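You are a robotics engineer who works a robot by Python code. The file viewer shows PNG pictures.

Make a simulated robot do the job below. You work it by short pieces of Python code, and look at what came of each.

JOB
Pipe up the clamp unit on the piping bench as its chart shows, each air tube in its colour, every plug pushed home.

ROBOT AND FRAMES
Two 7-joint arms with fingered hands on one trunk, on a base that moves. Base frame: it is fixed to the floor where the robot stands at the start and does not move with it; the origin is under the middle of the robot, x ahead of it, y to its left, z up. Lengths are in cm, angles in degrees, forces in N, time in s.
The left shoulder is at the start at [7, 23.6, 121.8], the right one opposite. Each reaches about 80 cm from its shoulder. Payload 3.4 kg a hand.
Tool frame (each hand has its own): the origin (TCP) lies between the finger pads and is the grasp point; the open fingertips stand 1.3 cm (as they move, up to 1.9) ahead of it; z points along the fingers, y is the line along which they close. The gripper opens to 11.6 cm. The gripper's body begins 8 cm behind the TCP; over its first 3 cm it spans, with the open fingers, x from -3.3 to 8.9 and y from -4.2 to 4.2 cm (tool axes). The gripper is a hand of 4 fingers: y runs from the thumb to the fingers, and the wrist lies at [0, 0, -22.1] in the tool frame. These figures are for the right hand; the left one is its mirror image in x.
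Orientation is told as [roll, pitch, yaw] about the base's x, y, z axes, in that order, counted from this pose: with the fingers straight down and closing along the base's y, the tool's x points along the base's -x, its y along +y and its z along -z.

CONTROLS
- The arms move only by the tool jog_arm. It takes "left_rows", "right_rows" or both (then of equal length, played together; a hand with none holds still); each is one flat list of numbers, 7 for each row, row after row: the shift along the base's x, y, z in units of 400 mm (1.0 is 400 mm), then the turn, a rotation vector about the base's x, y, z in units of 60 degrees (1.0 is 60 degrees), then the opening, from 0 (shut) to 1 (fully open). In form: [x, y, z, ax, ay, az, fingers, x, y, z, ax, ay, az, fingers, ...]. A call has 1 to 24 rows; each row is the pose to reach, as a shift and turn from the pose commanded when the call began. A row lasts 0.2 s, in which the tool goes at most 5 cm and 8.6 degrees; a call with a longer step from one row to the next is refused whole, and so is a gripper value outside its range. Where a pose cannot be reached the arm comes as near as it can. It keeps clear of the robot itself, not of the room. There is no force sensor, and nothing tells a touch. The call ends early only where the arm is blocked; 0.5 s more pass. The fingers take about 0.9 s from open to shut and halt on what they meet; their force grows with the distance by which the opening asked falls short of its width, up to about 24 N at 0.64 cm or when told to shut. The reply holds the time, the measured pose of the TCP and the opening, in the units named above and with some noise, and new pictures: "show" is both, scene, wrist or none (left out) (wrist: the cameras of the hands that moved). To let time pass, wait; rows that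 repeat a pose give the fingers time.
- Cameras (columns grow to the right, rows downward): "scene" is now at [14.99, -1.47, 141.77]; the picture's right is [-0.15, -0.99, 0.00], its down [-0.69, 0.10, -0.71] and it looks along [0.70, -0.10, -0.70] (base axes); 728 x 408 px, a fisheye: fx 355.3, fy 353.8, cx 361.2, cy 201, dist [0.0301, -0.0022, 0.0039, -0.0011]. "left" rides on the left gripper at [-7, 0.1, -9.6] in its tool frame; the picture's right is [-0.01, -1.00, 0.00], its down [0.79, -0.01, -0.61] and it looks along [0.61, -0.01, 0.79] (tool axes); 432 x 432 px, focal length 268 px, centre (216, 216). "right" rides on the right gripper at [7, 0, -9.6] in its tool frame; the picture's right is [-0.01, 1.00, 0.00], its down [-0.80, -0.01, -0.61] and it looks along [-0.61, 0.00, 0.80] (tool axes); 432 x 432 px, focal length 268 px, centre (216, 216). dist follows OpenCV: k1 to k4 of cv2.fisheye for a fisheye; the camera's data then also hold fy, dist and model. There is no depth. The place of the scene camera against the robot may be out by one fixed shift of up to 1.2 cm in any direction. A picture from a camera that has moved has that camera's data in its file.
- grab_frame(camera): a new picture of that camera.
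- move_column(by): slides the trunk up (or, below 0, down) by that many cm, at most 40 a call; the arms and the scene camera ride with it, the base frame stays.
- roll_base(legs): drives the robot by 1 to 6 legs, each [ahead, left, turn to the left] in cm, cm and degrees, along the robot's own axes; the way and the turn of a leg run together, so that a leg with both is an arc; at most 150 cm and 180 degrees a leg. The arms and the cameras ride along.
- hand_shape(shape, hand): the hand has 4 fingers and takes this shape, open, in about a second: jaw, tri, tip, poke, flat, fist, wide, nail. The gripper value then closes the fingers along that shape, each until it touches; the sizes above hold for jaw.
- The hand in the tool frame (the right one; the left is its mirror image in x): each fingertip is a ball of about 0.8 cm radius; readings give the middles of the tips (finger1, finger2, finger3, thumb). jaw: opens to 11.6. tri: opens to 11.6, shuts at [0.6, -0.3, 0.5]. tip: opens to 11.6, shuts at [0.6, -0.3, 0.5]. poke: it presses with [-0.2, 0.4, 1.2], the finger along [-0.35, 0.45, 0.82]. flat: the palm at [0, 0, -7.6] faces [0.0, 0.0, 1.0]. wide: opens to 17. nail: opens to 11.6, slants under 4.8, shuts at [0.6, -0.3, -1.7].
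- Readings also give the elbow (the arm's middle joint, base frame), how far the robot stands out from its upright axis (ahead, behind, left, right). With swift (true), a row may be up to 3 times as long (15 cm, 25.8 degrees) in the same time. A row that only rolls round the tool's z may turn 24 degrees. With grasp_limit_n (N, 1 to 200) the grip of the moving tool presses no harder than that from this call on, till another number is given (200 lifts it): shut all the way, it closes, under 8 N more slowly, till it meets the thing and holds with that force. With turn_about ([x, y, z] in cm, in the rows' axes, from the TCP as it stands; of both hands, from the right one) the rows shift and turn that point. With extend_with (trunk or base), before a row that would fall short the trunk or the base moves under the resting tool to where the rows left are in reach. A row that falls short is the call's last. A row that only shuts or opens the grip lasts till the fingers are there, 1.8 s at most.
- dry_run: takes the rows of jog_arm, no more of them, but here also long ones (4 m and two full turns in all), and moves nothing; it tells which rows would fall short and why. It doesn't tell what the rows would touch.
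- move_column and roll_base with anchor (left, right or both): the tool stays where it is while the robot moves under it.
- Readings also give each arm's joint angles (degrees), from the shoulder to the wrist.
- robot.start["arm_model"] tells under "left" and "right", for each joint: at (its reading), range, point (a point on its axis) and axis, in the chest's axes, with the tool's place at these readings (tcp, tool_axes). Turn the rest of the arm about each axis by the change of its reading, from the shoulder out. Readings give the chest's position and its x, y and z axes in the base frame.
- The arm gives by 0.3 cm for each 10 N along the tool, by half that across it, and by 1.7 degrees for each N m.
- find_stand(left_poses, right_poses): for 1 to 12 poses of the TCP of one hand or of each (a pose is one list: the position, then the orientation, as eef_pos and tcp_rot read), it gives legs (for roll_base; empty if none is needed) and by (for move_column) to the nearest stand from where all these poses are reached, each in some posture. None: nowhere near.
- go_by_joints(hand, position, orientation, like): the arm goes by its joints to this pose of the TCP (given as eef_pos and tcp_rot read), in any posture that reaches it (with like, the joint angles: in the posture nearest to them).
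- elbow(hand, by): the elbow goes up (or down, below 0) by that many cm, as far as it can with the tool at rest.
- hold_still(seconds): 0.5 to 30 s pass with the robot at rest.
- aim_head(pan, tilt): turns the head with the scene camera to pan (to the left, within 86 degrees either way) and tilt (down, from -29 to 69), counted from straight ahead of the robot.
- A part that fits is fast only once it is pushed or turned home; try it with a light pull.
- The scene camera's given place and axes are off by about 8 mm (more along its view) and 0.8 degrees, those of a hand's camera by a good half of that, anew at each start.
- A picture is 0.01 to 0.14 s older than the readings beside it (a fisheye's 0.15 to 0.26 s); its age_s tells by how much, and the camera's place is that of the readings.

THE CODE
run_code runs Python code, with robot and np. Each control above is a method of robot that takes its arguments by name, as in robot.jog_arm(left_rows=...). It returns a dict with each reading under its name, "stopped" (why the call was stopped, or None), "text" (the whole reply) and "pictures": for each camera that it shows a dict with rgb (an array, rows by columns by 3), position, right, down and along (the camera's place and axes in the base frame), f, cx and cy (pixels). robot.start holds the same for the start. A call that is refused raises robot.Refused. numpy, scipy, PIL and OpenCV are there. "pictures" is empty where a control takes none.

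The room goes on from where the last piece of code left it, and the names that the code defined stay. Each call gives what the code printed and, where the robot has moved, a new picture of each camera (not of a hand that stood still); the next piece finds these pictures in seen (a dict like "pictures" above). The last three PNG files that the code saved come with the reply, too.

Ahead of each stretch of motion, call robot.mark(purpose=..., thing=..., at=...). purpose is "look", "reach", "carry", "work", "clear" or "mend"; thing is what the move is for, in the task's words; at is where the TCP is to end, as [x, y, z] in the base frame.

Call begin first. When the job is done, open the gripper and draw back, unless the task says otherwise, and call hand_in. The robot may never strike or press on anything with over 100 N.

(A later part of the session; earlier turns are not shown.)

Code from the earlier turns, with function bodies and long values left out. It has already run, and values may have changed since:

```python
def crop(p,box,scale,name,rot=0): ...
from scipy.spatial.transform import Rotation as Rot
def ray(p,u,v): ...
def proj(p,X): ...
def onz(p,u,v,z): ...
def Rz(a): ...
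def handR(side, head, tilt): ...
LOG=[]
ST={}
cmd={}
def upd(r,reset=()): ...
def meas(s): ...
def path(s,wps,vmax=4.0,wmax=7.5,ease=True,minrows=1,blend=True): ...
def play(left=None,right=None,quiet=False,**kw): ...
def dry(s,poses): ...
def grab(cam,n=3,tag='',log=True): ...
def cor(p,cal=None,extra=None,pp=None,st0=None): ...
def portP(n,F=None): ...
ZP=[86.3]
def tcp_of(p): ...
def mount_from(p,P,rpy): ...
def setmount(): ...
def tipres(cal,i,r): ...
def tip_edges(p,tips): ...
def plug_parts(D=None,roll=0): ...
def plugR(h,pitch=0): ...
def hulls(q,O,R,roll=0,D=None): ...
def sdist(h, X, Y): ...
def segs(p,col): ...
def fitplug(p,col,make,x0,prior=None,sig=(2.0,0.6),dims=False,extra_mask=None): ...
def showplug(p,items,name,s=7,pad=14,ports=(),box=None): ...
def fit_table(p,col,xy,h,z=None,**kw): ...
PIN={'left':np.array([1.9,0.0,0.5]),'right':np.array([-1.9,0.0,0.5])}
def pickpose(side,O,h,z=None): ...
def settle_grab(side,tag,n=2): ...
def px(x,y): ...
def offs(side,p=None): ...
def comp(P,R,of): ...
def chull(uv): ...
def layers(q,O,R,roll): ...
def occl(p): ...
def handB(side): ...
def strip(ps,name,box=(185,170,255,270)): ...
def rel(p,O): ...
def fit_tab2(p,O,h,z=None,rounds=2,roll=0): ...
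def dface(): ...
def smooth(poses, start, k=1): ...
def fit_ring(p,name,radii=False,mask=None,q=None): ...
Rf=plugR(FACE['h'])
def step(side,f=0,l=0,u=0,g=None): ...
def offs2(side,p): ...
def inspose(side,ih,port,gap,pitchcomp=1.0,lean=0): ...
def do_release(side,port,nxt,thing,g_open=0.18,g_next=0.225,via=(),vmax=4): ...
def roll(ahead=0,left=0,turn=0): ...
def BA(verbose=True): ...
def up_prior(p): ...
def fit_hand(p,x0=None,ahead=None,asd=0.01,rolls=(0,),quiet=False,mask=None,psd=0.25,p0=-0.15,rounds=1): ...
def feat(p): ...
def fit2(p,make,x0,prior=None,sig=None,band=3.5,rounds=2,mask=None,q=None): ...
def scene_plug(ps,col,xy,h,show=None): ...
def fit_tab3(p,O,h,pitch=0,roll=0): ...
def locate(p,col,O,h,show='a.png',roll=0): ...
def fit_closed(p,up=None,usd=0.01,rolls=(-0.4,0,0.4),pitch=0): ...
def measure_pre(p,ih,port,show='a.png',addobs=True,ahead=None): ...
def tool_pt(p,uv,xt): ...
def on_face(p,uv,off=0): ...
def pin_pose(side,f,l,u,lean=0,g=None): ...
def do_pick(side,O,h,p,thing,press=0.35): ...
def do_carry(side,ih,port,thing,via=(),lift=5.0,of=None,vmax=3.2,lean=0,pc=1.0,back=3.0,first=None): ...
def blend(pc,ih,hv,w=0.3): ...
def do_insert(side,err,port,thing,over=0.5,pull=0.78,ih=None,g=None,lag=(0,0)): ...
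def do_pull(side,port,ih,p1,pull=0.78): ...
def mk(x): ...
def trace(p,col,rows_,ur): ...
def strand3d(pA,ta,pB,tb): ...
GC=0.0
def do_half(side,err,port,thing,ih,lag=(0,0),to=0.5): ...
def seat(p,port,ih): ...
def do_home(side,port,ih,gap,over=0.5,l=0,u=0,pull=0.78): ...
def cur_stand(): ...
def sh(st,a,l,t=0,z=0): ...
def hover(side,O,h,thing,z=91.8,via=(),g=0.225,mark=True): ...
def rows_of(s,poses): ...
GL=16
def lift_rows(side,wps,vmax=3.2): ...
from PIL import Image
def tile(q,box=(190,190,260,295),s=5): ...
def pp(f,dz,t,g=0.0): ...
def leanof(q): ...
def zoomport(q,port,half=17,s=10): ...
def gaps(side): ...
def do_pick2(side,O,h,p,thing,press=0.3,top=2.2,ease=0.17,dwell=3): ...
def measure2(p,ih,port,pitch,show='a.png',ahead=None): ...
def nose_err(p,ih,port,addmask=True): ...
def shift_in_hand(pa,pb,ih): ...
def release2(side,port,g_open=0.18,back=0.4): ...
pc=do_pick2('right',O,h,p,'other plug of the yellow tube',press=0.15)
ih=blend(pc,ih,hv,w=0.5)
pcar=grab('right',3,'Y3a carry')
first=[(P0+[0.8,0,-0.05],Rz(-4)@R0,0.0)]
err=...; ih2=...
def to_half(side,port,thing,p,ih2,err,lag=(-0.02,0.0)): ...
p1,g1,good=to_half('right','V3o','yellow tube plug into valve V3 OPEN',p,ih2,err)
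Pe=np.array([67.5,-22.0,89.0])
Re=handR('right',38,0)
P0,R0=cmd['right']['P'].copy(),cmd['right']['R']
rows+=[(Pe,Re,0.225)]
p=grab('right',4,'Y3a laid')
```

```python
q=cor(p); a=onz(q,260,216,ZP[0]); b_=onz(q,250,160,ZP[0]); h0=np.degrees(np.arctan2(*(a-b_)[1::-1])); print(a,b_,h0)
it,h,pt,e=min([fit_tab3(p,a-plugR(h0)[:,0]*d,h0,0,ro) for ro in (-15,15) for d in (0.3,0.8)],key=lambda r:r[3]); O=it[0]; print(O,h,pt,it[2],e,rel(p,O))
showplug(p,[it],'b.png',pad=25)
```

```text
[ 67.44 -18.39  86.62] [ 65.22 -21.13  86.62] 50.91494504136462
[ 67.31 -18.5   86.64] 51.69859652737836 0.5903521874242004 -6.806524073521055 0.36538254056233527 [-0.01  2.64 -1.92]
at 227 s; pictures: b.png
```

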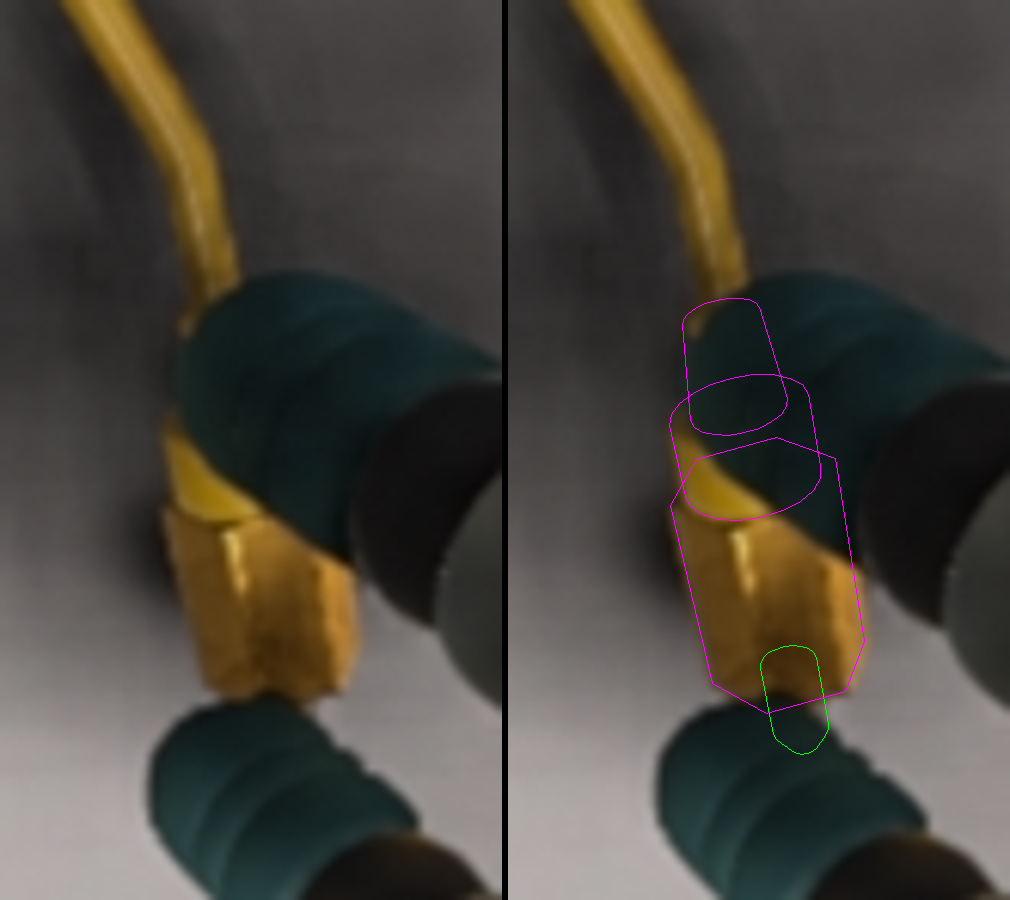

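```python
Ph,Rh=pickpose('right',O,h,z=88.8)
robot.mark(purpose="reach", thing="yellow tube plug (to grip anew)", at=[float(x) for x in pickpose('right',O,h,z=87.4)[0]])
play(right=path('right',[(Ph,Rh,0.225)],vmax=1.6,wmax=7,ease=False))
p=grab('right',4,'Y3a over')
it,h,pt,e=min([fit_tab3(p,O,h,pt_,it[2]) for pt_ in (0,-4)],key=lambda r:r[3]); O=it[0]; print(O,h,pt,it[2],e,rel(p,O))
showplug(p,[it],'b.png',pad=25)
def down_close(side,O,h,p,press=0.3,top=None,lim=None):
    of=offs(side,p); of=(np.array([of[0][0],of[0][1],0.5*of[0][2]]),of[1]); P,R=comp(*pickpose(side,O,h,z=87.38-press),of)
    g=cmd[side]['g']
    rows=(path(side,[(P+[0,0,top],R,g)],vmax=2.0,ease=False) if top else [])+[(P+[0,0,1.0],R,g),(P+[0,0,0.3],R,g),(P,R,g),(P,R,GC)]
    play(**{side:rows},grasp_limit_n=lim or GL); print('tips',ST[side+'_fingertips'],np.round(gaps(side),2))
if e<0.45 and abs(rel(p,O)[1])<0.5:
    down_close('right',O,h,p)
    pa=grab('right',2,'Y3a stall?')
    if gaps('right')[0]>2.62:
        play(right=[step('right')]*2); print('same pose',ST['right_fingertips'],np.round(gaps('right'),2))
    pb=grab('right',3,'Y3a closed')
    b=(185,150,250,280); Image.fromarray(np.hstack([tile(q,b,6) for q in (pa,pb)])).save('a.png')
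```

```text
right t=227.7 P=[ 65.3  -21.04  88.99] dP=[0.05 0.06 0.19] dR=[-0.34 -0.11  0.2 ] open=2.82 q=[75.3, -5.3, -93.6, 74.9, 76.2, -84.3, -65.6]
[ 67.33 -18.54  86.62] 50.732618243316885 0.003166278518035855 -6.00354406055389 0.28917075792390406 [ 1.17 -0.03 -1.75]
right t=229.4 P=[ 65.06 -21.22  87.41] dP=[-0.01  0.06  0.37] dR=[0.29 0.21 0.45] open=1.14 q=[74.7, -5.0, -95.4, 74.5, 76.7, -81.7, -64.9]
tips [[1.85, 1.28, 0.32], [-1.89, 1.26, 0.55], [-1.84, -1.5, 0.48], [1.77, -1.32, 0.4]] [ 2.76  2.6  -0.12]
right t=230.6 P=[ 65.13 -21.28  87.42] dP=[0.06 0.   0.38] dR=[-0.02  0.47  0.35] open=0.0 q=[74.8, -5.1, -95.4, 74.2, 76.8, -82.1, -65.1]
same pose [[1.9, 0.75, 0.56], [-1.91, 0.98, 0.28], [-1.9, -1.46, 0.36], [1.8, -0.6, 0.59]] [ 2.44  1.35 -0.24]
at 231 s; pictures: scene, right, b.png, a.png
```

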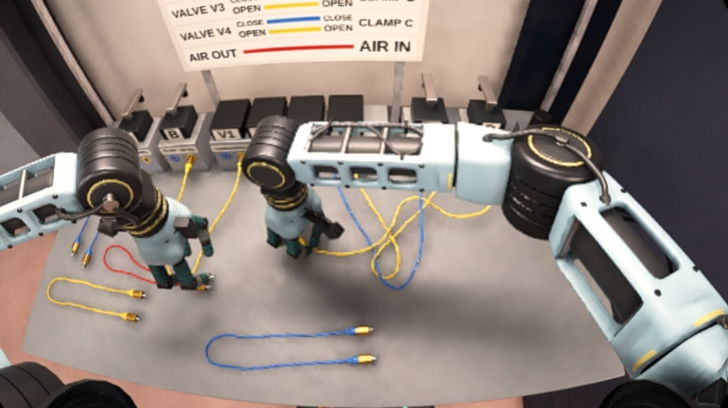

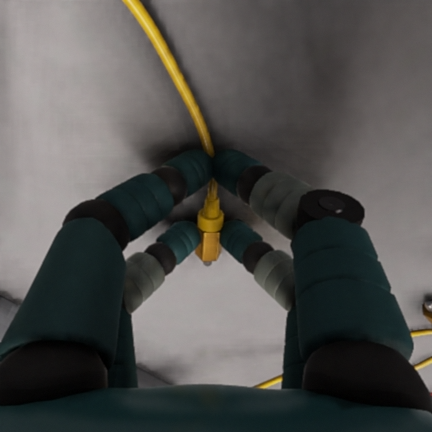

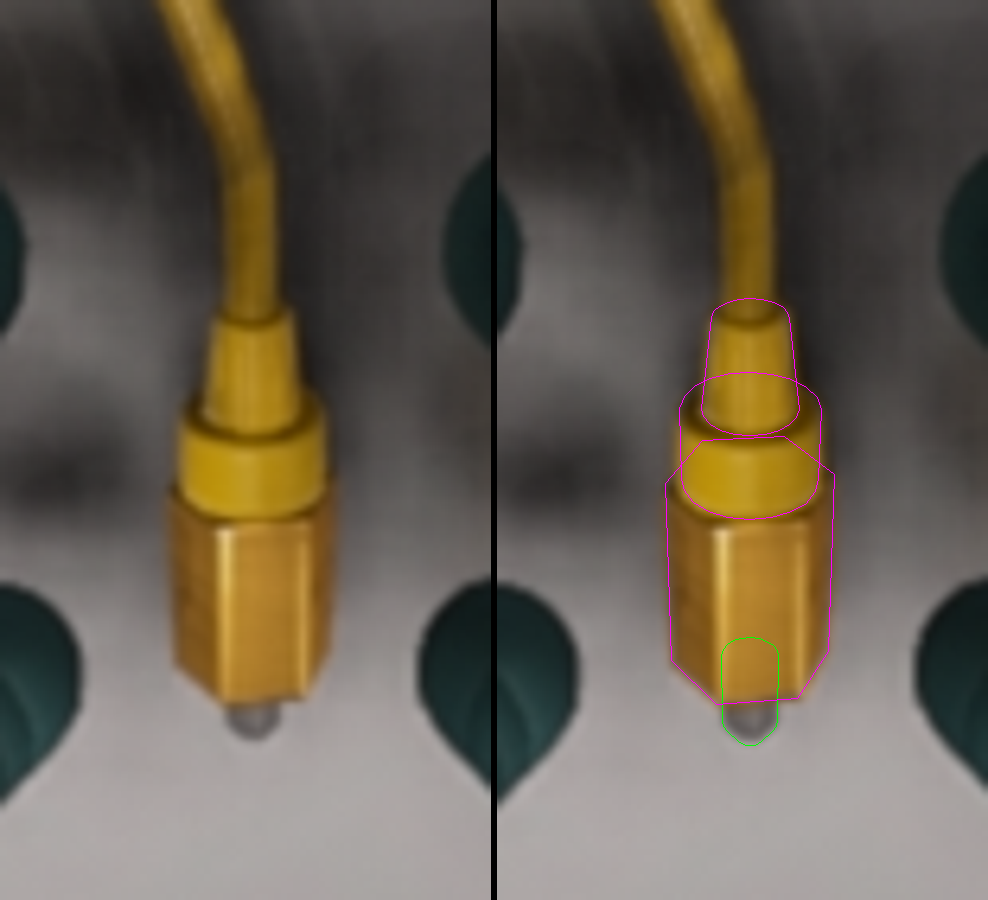

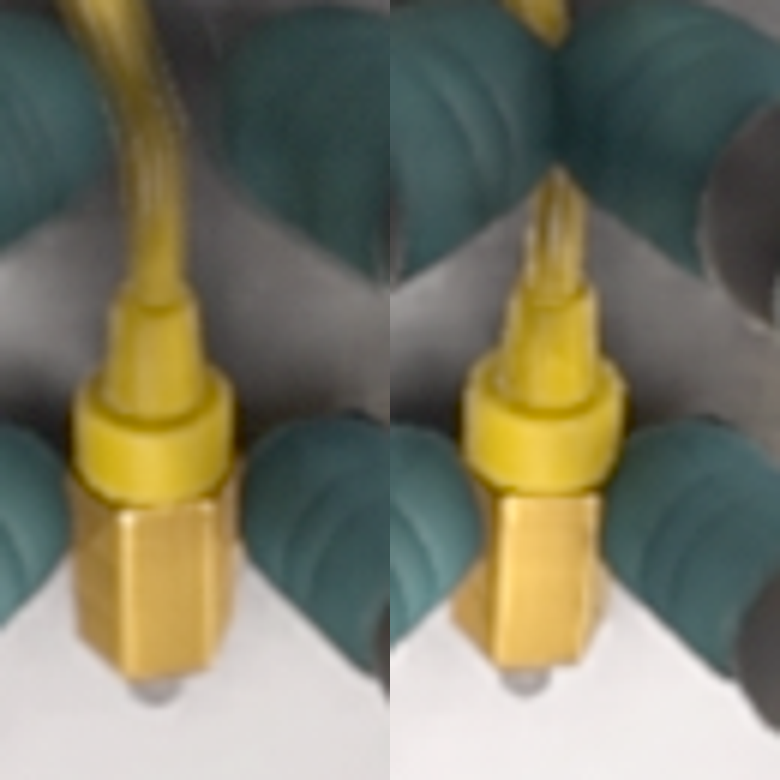

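```python
def leanpose(side,C,h,lean):
    """hand with the pinch point at C, heading h, leaned about the pinch axis (negative: rear pair raised)"""
    R=Rot.from_rotvec(-plugR(h)[:,1]*np.radians(lean)).as_matrix()@handR(side,h,0)
    return C-R@PIN[side],R
side='right'
P0,R0=cmd[side]['P'].copy(),cmd[side]['R']; C0=P0+R0@PIN[side]
B0=R0@handB(side); hc=np.degrees(np.arctan2(B0[1,0],B0[0,0])); print(C0,hc)
C1=C0-plugR(hc)[:,1]*0.17-plugR(hc)[:,0]*0.05
robot.mark(purpose="mend", thing="yellow tube plug: pinch it lower", at=[float(x) for x in P0])
rows=[(*leanpose(side,C0+[0,0,0.35],hc,-1),0.2),(*leanpose(side,C1+[0,0,0.3],hc,-6),0.2),(*leanpose(side,C1+[0,0,-0.1],hc,-7),0.2),(*leanpose(side,C1+[0,0,-0.1],hc,-7),0.0)]
play(right=rows); print(ST['right_fingertips'],np.round(gaps(side),2))
pa=grab(side,1,'Y3a lean closed')
play(right=[step(side)]*2); print(ST['right_fingertips'],np.round(gaps(side),2))
pb=grab(side,3,'Y3a lean closed2')
P,R=meas(side); print('tip z',(P+np.array(ST['right_fingertips'])@R.T)[:,2])
b=(185,150,250,280); Image.fromarray(np.hstack([tile(q,b,6) for q in (pa,pb)])).save('a.png')
```

```text
[ 66.28 -19.81  86.55] 50.548475065760144
right t=233.3 P=[ 65.12 -21.34  87.6 ] dP=[-0.1   0.03  0.43] dR=[ 0.23 -0.19  0.35] open=0.15 q=[75.0, -11.1, -95.4, 64.2, 80.0, -87.6, -69.1]
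[[1.87, 0.74, 0.42], [-1.92, 1.15, 0.29], [-1.88, -1.33, 0.4], [1.83, -0.39, 0.37]] [ 2.48  1.13 -0.09]
right t=233.8 P=[ 65.11 -21.34  87.6 ] dP=[-0.11  0.03  0.43] dR=[ 0.23 -0.19  0.35] open=0.14 q=[74.9, -11.1, -95.4, 64.2, 80.0, -87.6, -69.1]
[[1.87, 0.74, 0.42], [-1.92, 1.15, 0.29], [-1.88, -1.33, 0.4], [1.83, -0.39, 0.37]] [ 2.48  1.13 -0.09]
tip z [87.4  87.09 86.98 87.45]
at 234 s; pictures: scene, right, a.png
```

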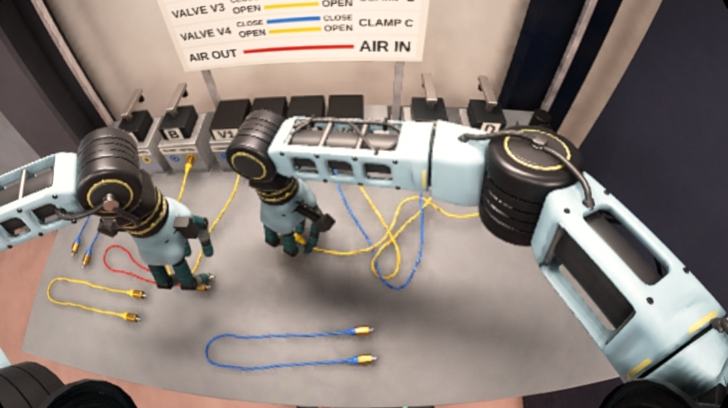

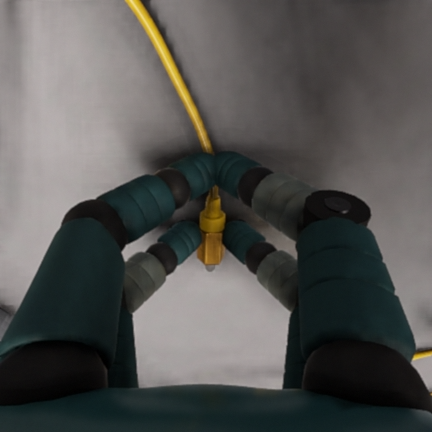

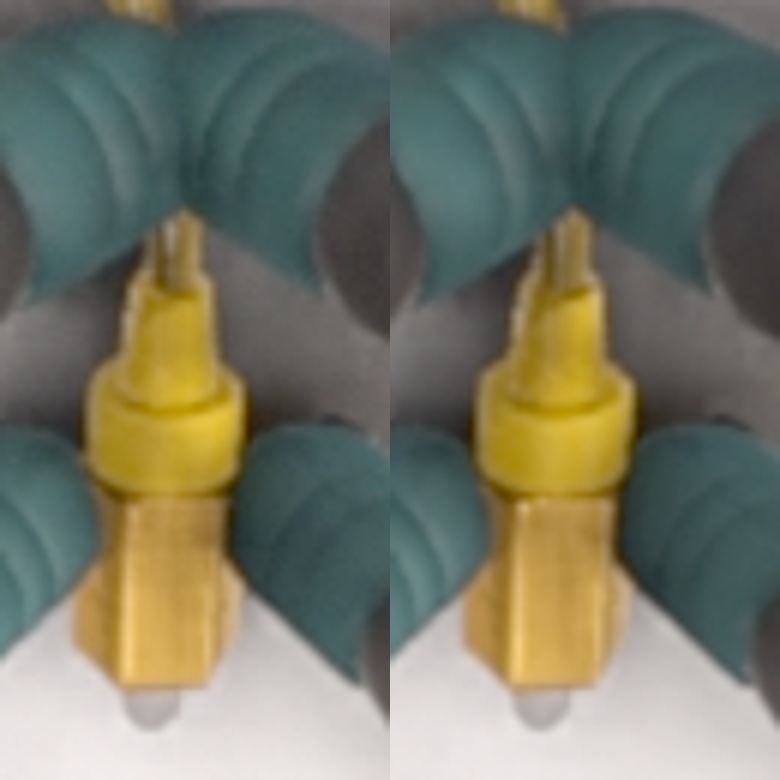

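```python
def tipz(side):
    P,R=meas(side); return (P+np.array(ST[side+'_fingertips'])@R.T)[:,2]
def pinz(side):
    P,R=meas(side); return (P+R@PIN[side])[2]
play(right=[step(side,0,0,-0.2),step(side,0,0,-0.35)],grasp_limit_n=6); print(np.round(gaps(side),2),tipz(side),'pin z %.2f'%pinz(side))
pa=grab(side,2,'Y3a pressed 6N')
play(right=[step(side)]*2,grasp_limit_n=16); print(np.round(gaps(side),2),tipz(side),'pin z %.2f'%pinz(side))
pb2=grab(side,2,'Y3a pressed 16N')
b=(185,150,250,280); Image.fromarray(np.hstack([tile(q,b,6) for q in (pb,pa,pb2)])).save('a.png')
```

```text
right t=234.9 P=[ 65.08 -21.32  87.57] dP=[-0.14  0.05  0.75] dR=[ 0.39 -0.32  0.15] open=0.09 q=[74.8, -11.1, -95.4, 64.3, 79.7, -87.4, -69.0]
[ 2.48  1.13 -0.09] [87.36 87.06 86.96 87.41] pin z 86.86
right t=235.8 P=[ 65.08 -21.31  87.56] dP=[-0.14  0.06  0.74] dR=[ 0.32 -0.39  0.16] open=0.22 q=[74.8, -11.3, -95.4, 63.8, 79.8, -87.5, -69.2]
[ 2.48  1.01 -0.09] [87.35 86.9  86.95 87.44] pin z 86.85
at 236 s; pictures: scene, a.png
```

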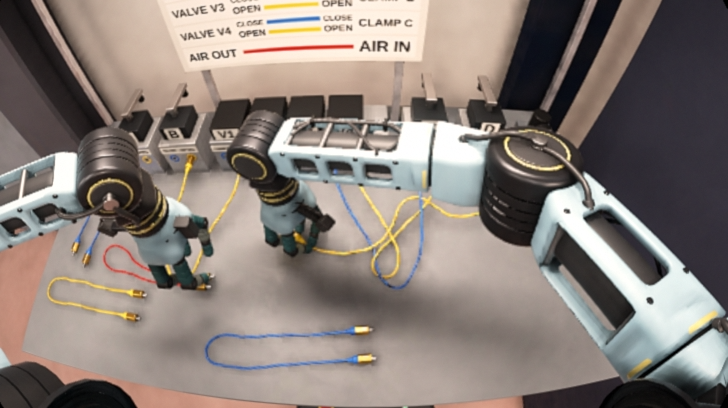

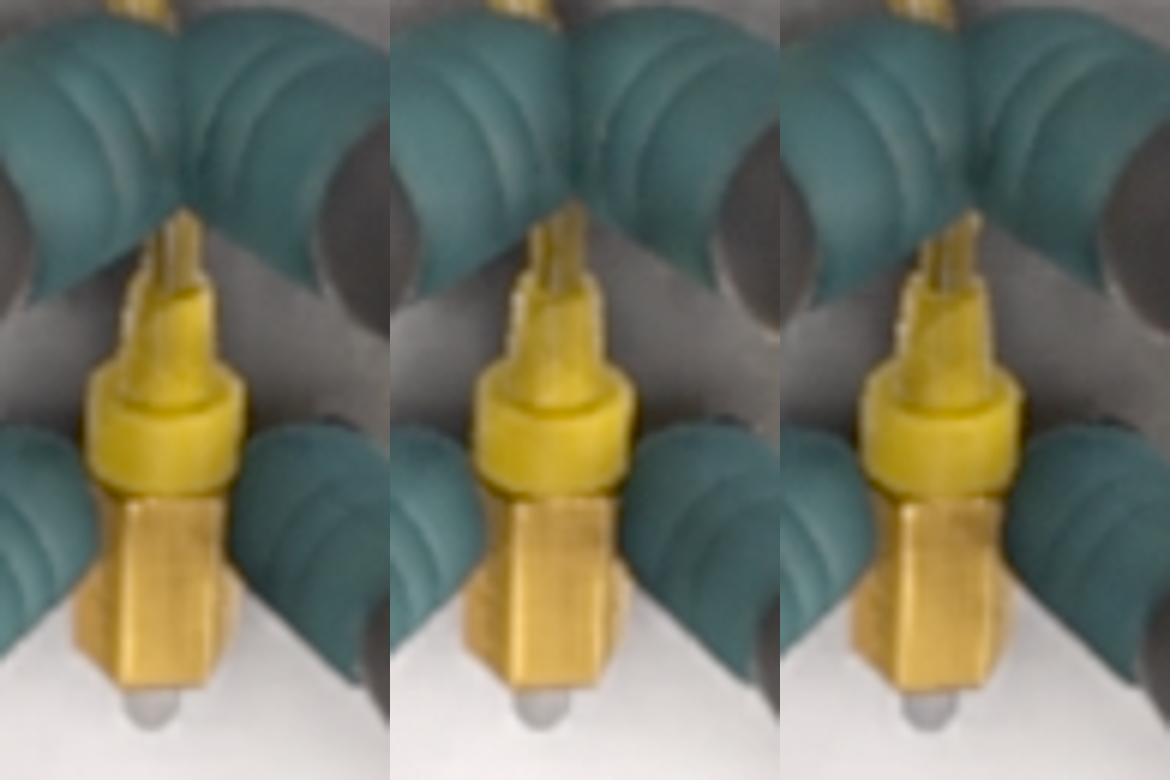

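```python
P0,R0=cmd[side]['P'].copy(),cmd[side]['R']; C0=P0+R0@PIN[side]
C2=C0.copy(); C2[2]=86.55
play(right=[(*leanpose(side,0.5*(C0+C2),hc,-4),0.0),(*leanpose(side,C2,hc,-0.5),0.0)]); print(np.round(gaps(side),2),tipz(side),'pin z %.2f'%pinz(side),ST['right_fingertips'])
pc=grab(side,4,'Y3a closed upright')
def fitc(pc,O,roll=0,w=0.5):
    side=pc['cam']; upz=ZP[0]-0.5*(pinz(side)+(lambda P,R:(P+R@PIN[side])[2])(*tcp_of(pc)))
    ih=fit_closed(pc,up=upz,rolls=(roll/30-0.25,roll/30+0.25)); hv=rel(pc,O); print('hover-based',hv)
    return blend(pc,ih,hv,w=w)
ih=fitc(pc,O,roll=-6,w=0.3)
showplug(pc,[ih['it']],'a.png',pad=20)
```

```text
right t=236.7 P=[ 65.11 -21.38  87.42] dP=[-0.06  0.04  0.35] dR=[0.11 0.3  0.25] open=0.24 q=[74.6, -5.2, -95.3, 73.9, 76.6, -82.6, -65.1]
[ 2.54  1.01 -0.06] [87.02 86.97 86.99 87.11] pin z 86.90 [[1.87, 0.74, 0.42], [-1.83, 1.21, 0.44], [-1.88, -1.33, 0.4], [1.81, -0.27, 0.33]]
closed: ahead 1.51 left -0.09 up -0.28 yaw -3.4 pitch 5.4 roll -5  err 0.364
hover-based [ 1.72 -0.05 -0.27]
in hand: ahead 1.57 left -0.09 up -0.34 yaw -3.4 pitch 6.0 roll -4  err 0.368 nose [ 2.55 -0.24 -0.07]
at 237 s; pictures: scene, right, a.png
```

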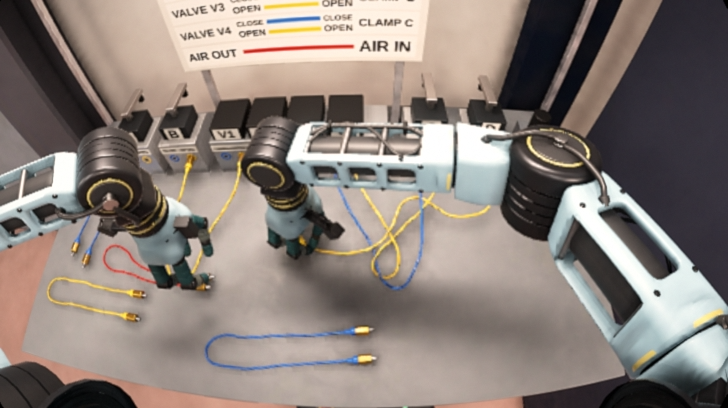

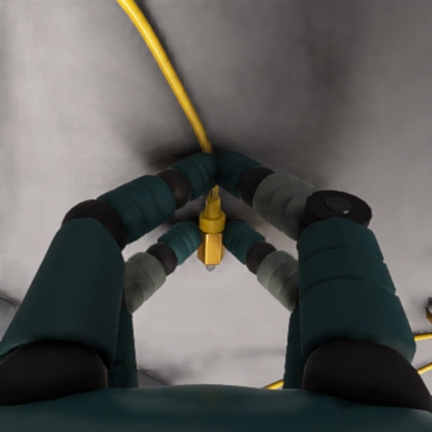

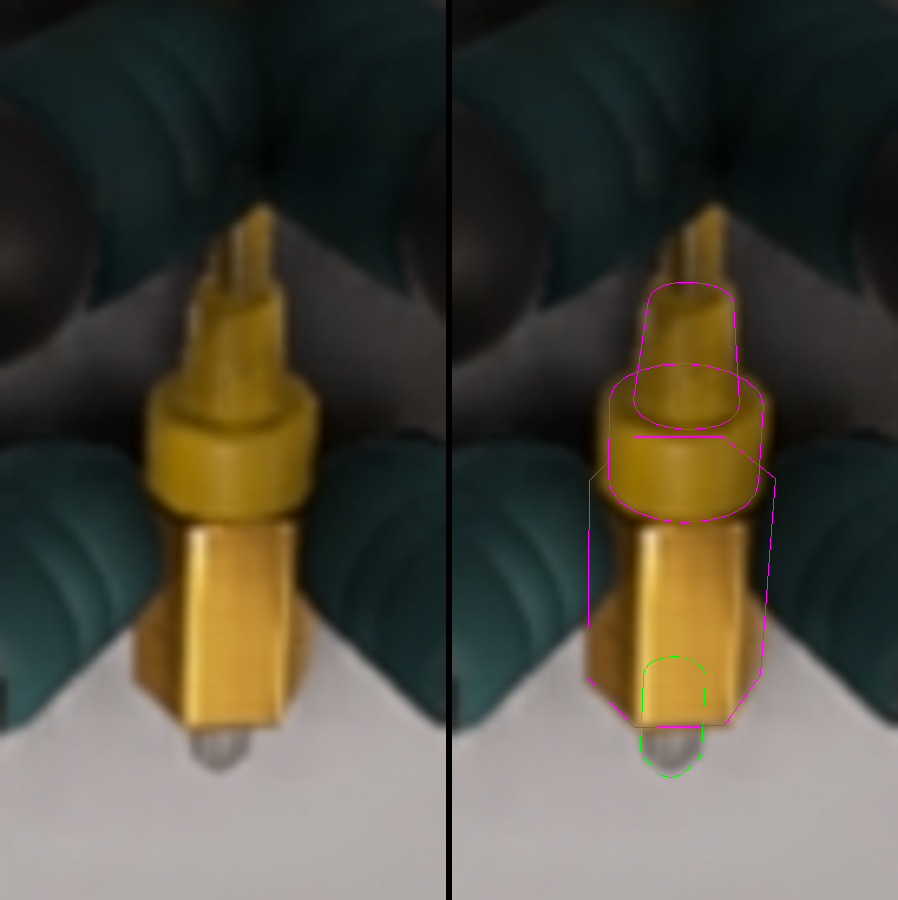

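```python
ph=[q for q in LOG if q['tag']=='V3o half'][-1]; q=cor(ph); C=portP('V3o')
def onface(q,u,v,C,off=0):
    o,d=ray(q,u,v); t=((C+Rf[:,0]*off-o)@Rf[:,0])/(d@Rf[:,0]); return (o+d*t-C)@Rf
for v in (283,303,318,324,330,336,380): print(v,onface(q,216,v,C))
pr2=[q for q in LOG if q['tag']=='Do released'][-1]
for v in (258,280,286,300,357,385): print('D',v,onface(cor(pr2),216,v,portP('Do')))
Image.fromarray(np.hstack([tile(ph,(130,250,300,400),4),tile(pr2,(130,250,300,400),4)])).save('a.png')
ps0=[q for q in LOG if q['tag']=='after roll'][-1]; qs=cor(ps0); u,v=proj(qs,C); print(u,v); crop(ps0,(int(u)-50,int(v)-75,int(u)+90,int(v)+20),8,'b.png')
for dv in (0,-8,-14,-18,-22,-33,-57):
    o,d=ray(qs,u,v+dv); print(dv,[onface(qs,u,v+dv,C,off).round(1) for off in (0,1,2,8)])
```

```text
283 [-0.    0.05  1.72]
303 [-0.    0.04  2.89]
318 [0.   0.04 3.67]
324 [-0.    0.04  3.96]
330 [0.   0.04 4.24]
336 [-0.    0.04  4.51]
380 [-0.    0.04  6.21]
D 258 [0.   0.53 1.88]
D 280 [-0.    0.53  3.59]
D 286 [-0.    0.53  4.  ]
D 300 [0.   0.53 4.92]
D 357 [-0.    0.53  7.88]
D 385 [0.   0.53 9.02]
316.38835590319553 152.85590394533446
0 [array([-0.,  0.,  0.]), array([ 1. ,  0.2, -1.2]), array([ 2. ,  0.4, -2.3]), array([ 8. ,  1.6, -9.3])]
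-8 [array([-0. , -0.2,  2.2]), array([ 1. , -0. ,  1.1]), array([2. , 0.2, 0. ]), array([ 8. ,  1.3, -6.6])]
-14 [array([-0. , -0.4,  3.8]), array([ 1. , -0.2,  2.8]), array([ 2. , -0. ,  1.7]), array([ 8. ,  1.1, -4.7])]
-18 [array([-0. , -0.5,  4.9]), array([ 1. , -0.3,  3.8]), array([ 2. , -0.1,  2.8]), array([ 8. ,  1. , -3.5])]
-22 [array([ 0. , -0.6,  5.9]), array([ 1. , -0.4,  4.9]), array([ 2. , -0.2,  3.8]), array([ 8. ,  0.9, -2.3])]
-33 [array([-0. , -0.9,  8.5]), array([ 1. , -0.7,  7.6]), array([ 2. , -0.5,  6.6]), array([8. , 0.6, 0.8])]
-57 [array([-0. , -1.4, 13.8]), array([ 1. , -1.3, 13. ]), array([ 2. , -1.1, 12.1]), array([ 8. , -0.1,  7.1])]
at 237 s; pictures: a.png, b.png
```

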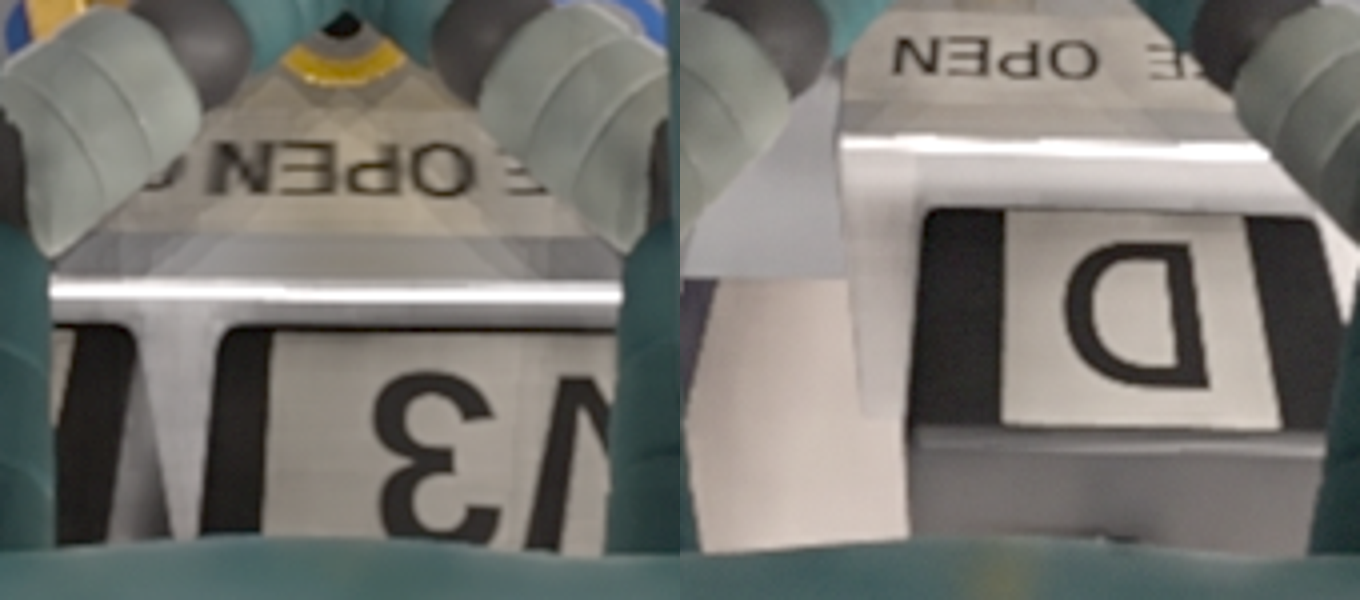

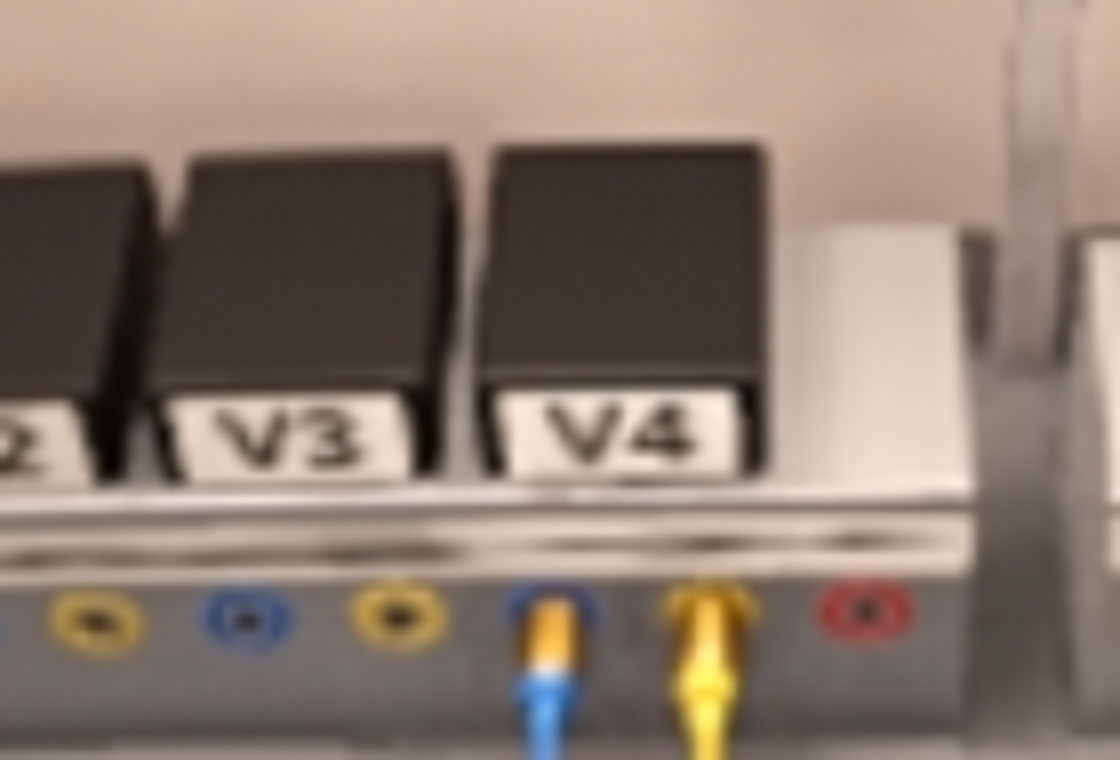

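```python
def fit_flat(p,roll=0,pitch=0.0):
    """plug lying on the bench, whatever the hand's lean: pose in the hand"""
    side=p['cam']; P,R=tcp_of(p); B=R@handB(side); C=P+R@PIN[side]; h0=np.degrees(np.arctan2(B[1,0],B[0,0]))
    O0=C+plugR(h0)[:,0]*1.45
    mk=lambda x:(np.array([O0[0]+x[0],O0[1]+x[1],ZP[0]]),plugR(h0+x[2]*10,pitch),x[3]*30)
    x,e,sd=min([fit2(p,mk,[0.01,0.01,0.01,roll/30+d],rounds=2) for d in (-0.2,0.2)],key=lambda r:r[1]); O,Rp,ro=mk(x)
    o=(O-C)@B; a=B.T@Rp[:,0]; ah=o[0]/a[0]; c=o-a*ah
    x6=np.array([ah,c[1],c[2],np.degrees(np.arctan2(a[1],a[0]))/10,np.degrees(np.arcsin(a[2]))/10,ro/30])
    print('flat: ahead %.2f left %.2f up %.2f yaw %.1f pitch %.1f roll %.0f err %.3f'%(ah,c[1],c[2],x6[3]*10,x6[4]*10,ro,e))
    return dict(x=x6,O=O,R=Rp,roll=ro,Ot=R.T@(O-P),Rt=R.T@Rp,it=(O,Rp,ro))
f1=fit_flat(pb,-5); f2=fit_flat(pb2,-5)
ah=0.5*(f1['x'][0]+f2['x'][0])
ih=fit_hand(pc,x0=ih['x'],ahead=ah,rolls=(ih['x'][5],),psd=0.003,p0=0.62)
b=(185,175,245,290); Image.fromarray(np.hstack([tile(q,b,6) for q in (pb2,pc)])).save('b.png')
```

```text
flat: ahead 1.45 left -0.09 up -0.25 yaw -3.4 pitch 6.7 roll -6 err 0.341
flat: ahead 1.47 left -0.11 up -0.23 yaw -3.1 pitch 6.5 roll -5 err 0.339
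in hand: ahead 1.46 left -0.09 up -0.21 yaw -3.3 pitch 6.2 roll -5  err 0.365 nose [ 2.44 -0.22  0.06]
at 237 s; pictures: b.png
```

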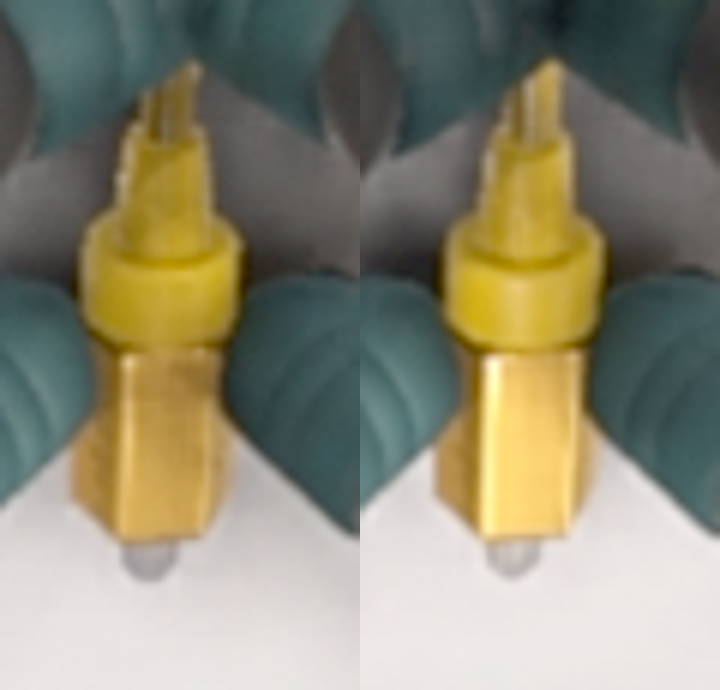

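```python
P0,R0=cmd['right']['P'].copy(),cmd['right']['R']
first=[(P0+[0,0,z],R0,0.0) for z in (0.4,1.1,2.3)]
p=do_carry('right',ih,'V3o','yellow tube plug to valve V3 OPEN',via=[(np.array([67.3,-22.3,91.9]),handR('right',32,0),0.0)],lift=0,lean=-4,pc=0,back=2.5,first=first)
if p is not None:
    b=(185,175,245,300); Image.fromarray(np.hstack([tile(q,b,6) for q in (pc,p)])).save('b.png')
    ih2,err=measure2(p,ih,'V3o',5.5)
```

```text
right t=240.2 P=[ 75.37 -23.81  91.82] dP=[0.02 0.21 0.13] dR=[0.08 0.3  0.17] open=0.17 q=[78.3, -15.0, -85.7, 39.2, 80.6, -88.1, -39.4]
tips [[1.87, 0.74, 0.42], [-1.83, 1.21, 0.44], [-1.88, -1.33, 0.4], [1.81, -0.27, 0.33]]
in hand: ahead 1.46 left -0.07 up -0.25 yaw -2.8 pitch 5.5 roll -6  err 0.332 nose [ 2.45 -0.19 -0.01]
ring off [-0.02 -0.07] fit 0.32 nose rel port (fwd,left,up) [-1.39  0.24  0.14] plug yaw/pitch vs face [0.62 1.28]
at 240 s; pictures: scene, right, b.png, a.png
```

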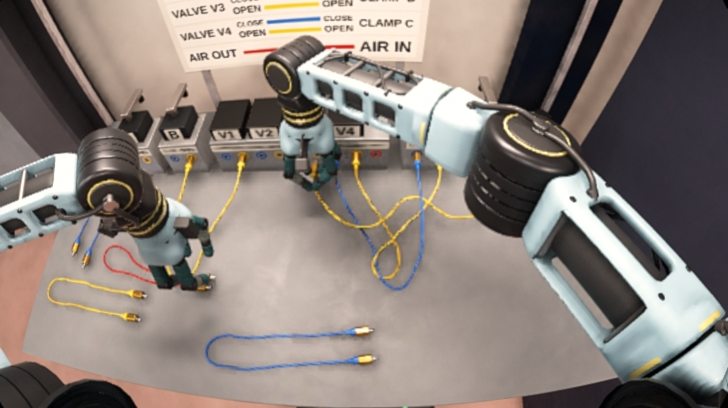

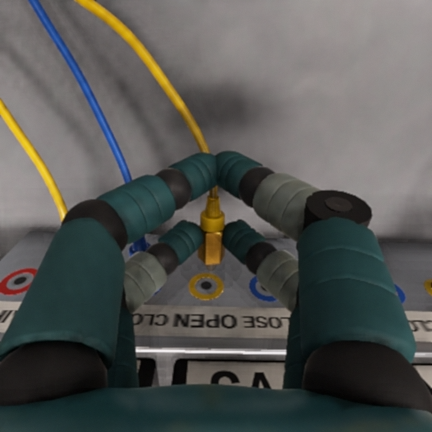

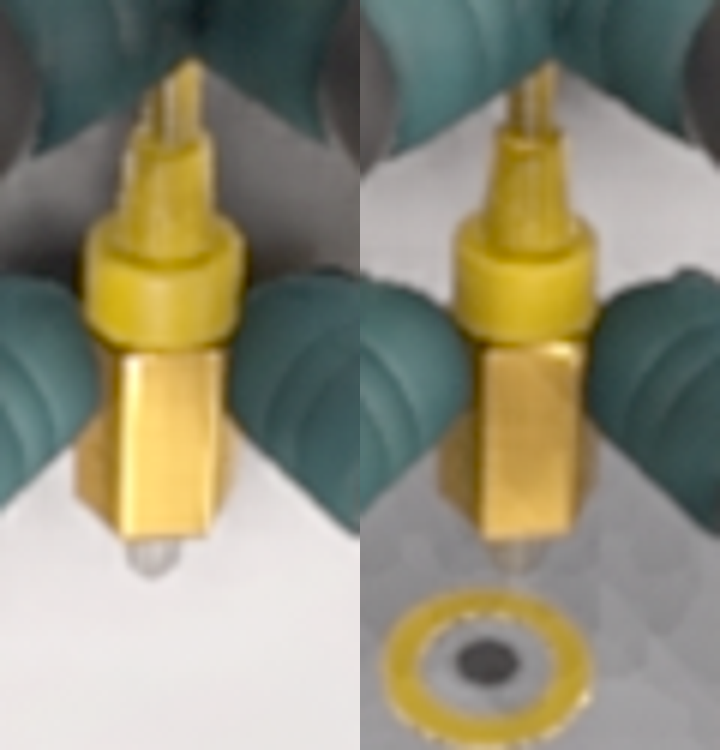

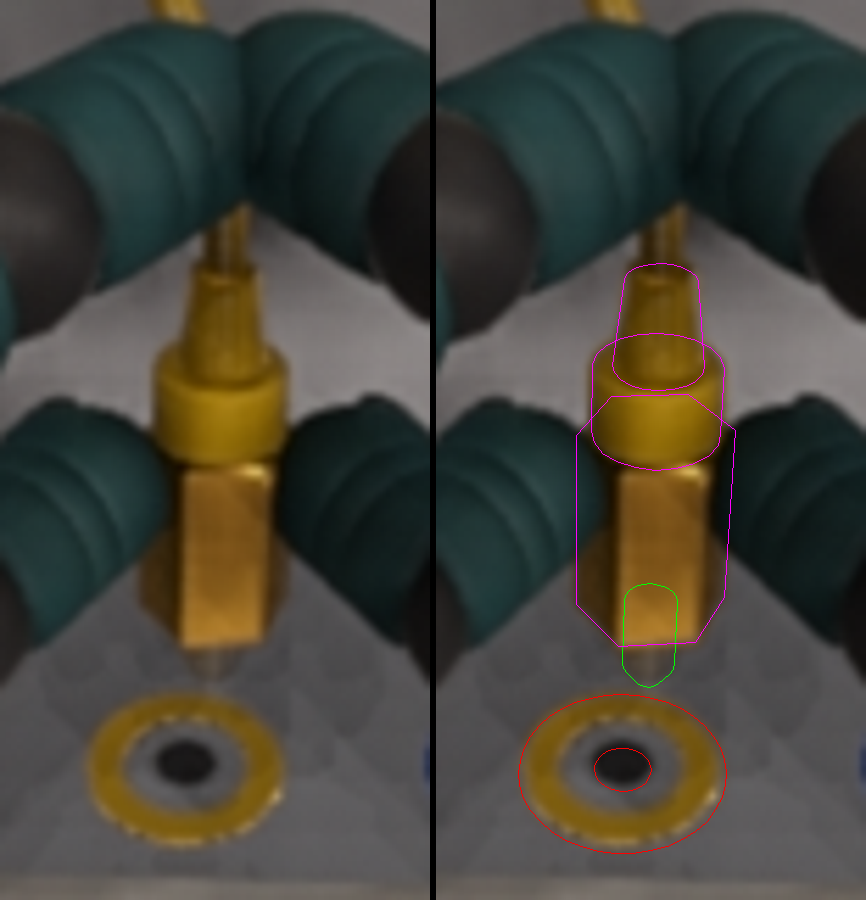

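```python
def to_half(side,port,thing,p,ih2,err,aim=-0.1,lag=(-0.02,0.0)):
    robot.mark(purpose="work", thing=thing, at=[float(x) for x in step(side,-err[0]+1.0,-err[1],-err[2])[0]])
    f=-err[0]-0.28
    play(**{side:[step(side,f*k,-err[1]+lag[0],aim-err[2]+lag[1]) for k in (0.45,0.82,1.0)]})
    pm=grab(side,4,port+' mouth'); e=nose_err(pm,ih2,port); s0=shift_in_hand(p,pm,ih2); print('mouth',e,'slip',s0)
    b=(185,185,250,300)
    if abs(e[1])>0.2 or abs(e[2]-aim)>0.25 or np.abs(s0[0]).max()>1.3:
        print('OFF at the mouth'); Image.fromarray(np.hstack([tile(q,b,6) for q in (p,pm)])).save('b.png'); return pm,None,None
    d=-e[0]+0.62
    play(**{side:[step(side,d*k,-e[1]*0.8,(aim-e[2])*0.6) for k in (0.25,0.65,1.0)]})
    p1=grab(side,4,port+' half'); e1=nose_err(p1,ih2,port); s1=shift_in_hand(pm,p1,ih2); g1=seat(p1,port,ih2)[0]
    print('half: nose',e1,'slip px',s1,'gap %.2f'%g1,np.round(gaps(side),2))
    Image.fromarray(np.hstack([tile(q,b,6) for q in (p,pm,p1)])).save('b.png')
    good=g1<0.64 and abs(s1[0][1])<2.1 and s1[1]>0.85
    return p1,g1,good
err[2]+=0.02
p1,g1,good=to_half('right','V3o','yellow tube plug into valve V3 OPEN',p,ih2,err)
if good:
    ok=do_home('right','V3o',ih2,g1,over=0.45,u=0.04,pull=0.92); print(ok, gaps('right'), shift_in_hand(p1,LOG[-1],ih2))
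```

```text
right t=241.2 P=[ 76.61 -24.38  91.5 ] dP=[ 0.18 -0.01  0.07] dR=[0.08 0.2  0.07] open=0.17 q=[78.4, -18.3, -85.4, 30.9, 80.5, -87.4, -44.3]
mouth [-0.07 -0.12 -0.22] slip (array([0., 0.]), 0.99)
right t=242.3 P=[ 76.92 -24.12  91.5 ] dP=[-0.21  0.22 -0.  ] dR=[0.08 0.3  0.17] open=0.16 q=[78.9, -22.8, -85.0, 22.0, 80.6, -86.9, -48.7]
half: nose [ 0.31  0.03 -0.12] slip px (array([ 0.25, -2.5 ]), 0.98) gap 0.88 [ 2.25  1.01 -0.06]
at 242 s; pictures: scene, right, b.png
```

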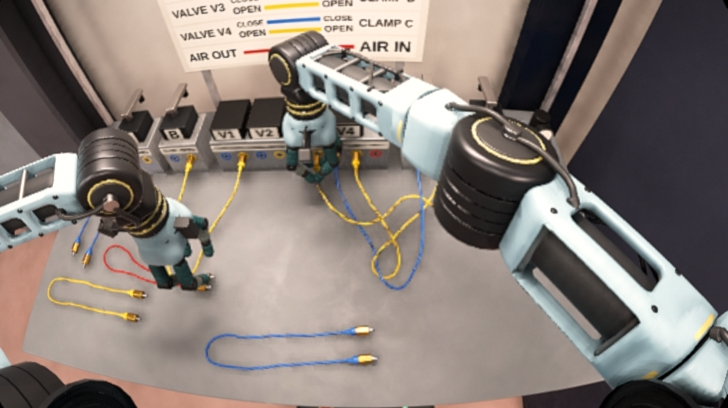

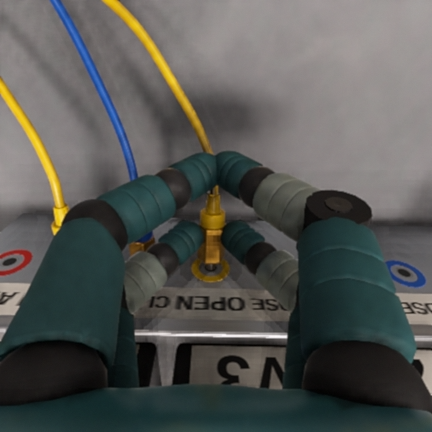

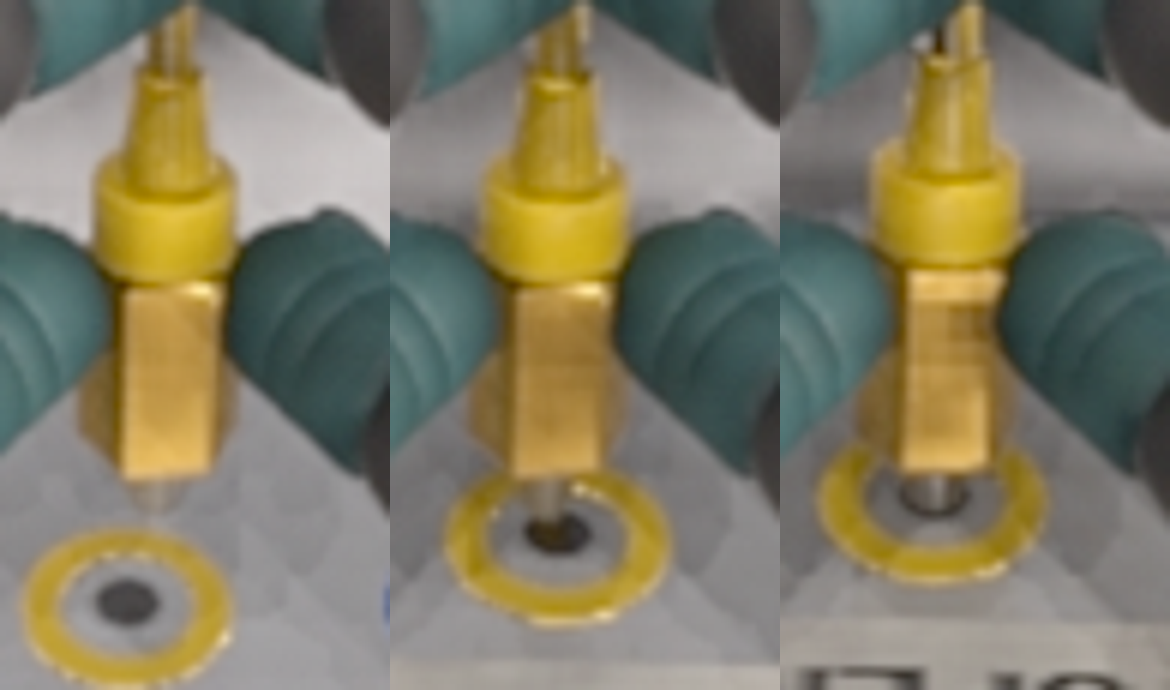

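```python
print(dry('right',[step('right',f,0,0.15) for f in (0.3,0.6,0.9,1.2,1.5,1.8)]))
i3=fit_hand(p1,x0=ih2['x'],ahead=1.42,rolls=(ih2['x'][5],),psd=0.003,p0=0.85)
print(nose_err(p1,i3,'V3o'))
Image.fromarray(np.hstack([zoomport(LOG[-2],'V3o',s=12),zoomport(p1,'V3o',s=12),zoomport(LOG[65],'V4c',s=12)])).save('a.png')
```

```text
right hand would fall short: row 1, 2, 3, 4, 5, 6 (row 1: the arm would meet the robot's body; short by 0.3 cm and 0.0 degrees; no clear posture reaches the last pose from here; it does with the base 10.0 cm ahead and 0.0 to the left; it does with the tool turned by [10.0, -11.0, -1.0] degrees about the base axes; with extend_with the robot looks for a place from which the rows are in reach)
right fingertips at the last pose, as now bent (base frame): [[77.0, -23.6, 91.5], [80.8, -23.3, 91.2], [80.7, -25.6, 91.2], [77.1, -24.6, 91.6]]
in hand: ahead 1.42 left -0.05 up -0.30 yaw -2.5 pitch 8.5 roll -4  err 0.403 nose [ 2.39 -0.16  0.06]
[ 0.26  0.06 -0.05]
at 242 s; pictures: scene, a.png
```

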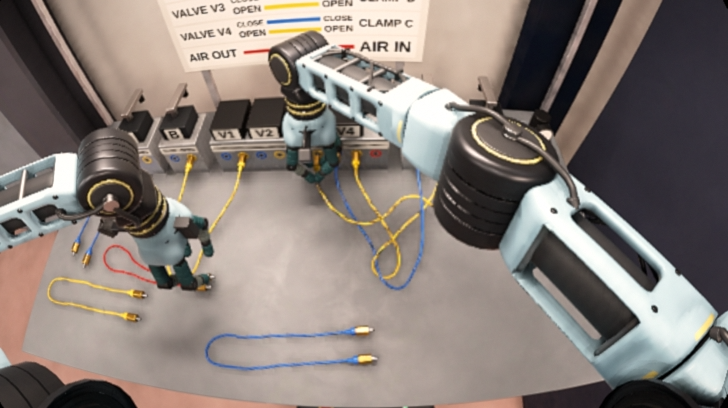

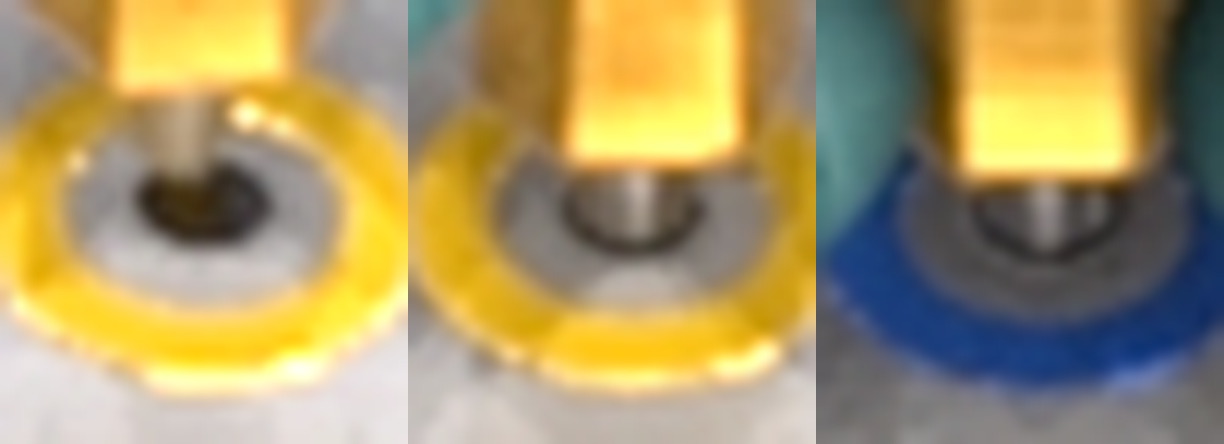

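```python
robot.mark(purpose="mend", thing="yellow tube plug at V3 OPEN: back out, shift the base for reach", at=[float(x) for x in step('right',-1.5)[0]])
Pl,Rl,_=pin_pose('right',-1.5,0,0.05,lean=-2.0)
play(right=[step('right',-0.6),(Pl,Rl,0.0)])
r=robot.roll_base(legs=[[0,8,0]],anchor='right'); upd(r,('left','right')); print(r['robot x, y, heading'],r['stopped'],cmd['right']['P'],r['right_joint angles'])
p=grab('right',4,'V3o pre2')
b=(185,175,245,300); Image.fromarray(np.hstack([tile(q,b,6) for q in (pc,p1,p)])).save('b.png')
ih2,err=measure2(p,i3,'V3o',8.3)
```

```text
right t=243.7 P=[ 75.69 -23.97  91.69] dP=[0.04 0.24 0.07] dR=[ 0.05 -0.19 -0.04] open=0.16 q=[78.2, -18.5, -84.6, 31.3, 80.7, -88.8, -43.9]
[25.09, -20.49, -5.0] None [ 75.59 -24.11  91.62] [77.4, 3.6, -85.5, 59.6, 82.3, -90.2, -37.7]
in hand: ahead 1.42 left -0.06 up -0.28 yaw -2.1 pitch 8.3 roll -6  err 0.332 nose [ 2.4  -0.15  0.07]
ring off [-0.03 -0.04] fit 0.31 nose rel port (fwd,left,up) [-1.12 -0.02 -0.11] plug yaw/pitch vs face [1.17 2.21]
at 246 s; pictures: scene, right, left, b.png, a.png
```

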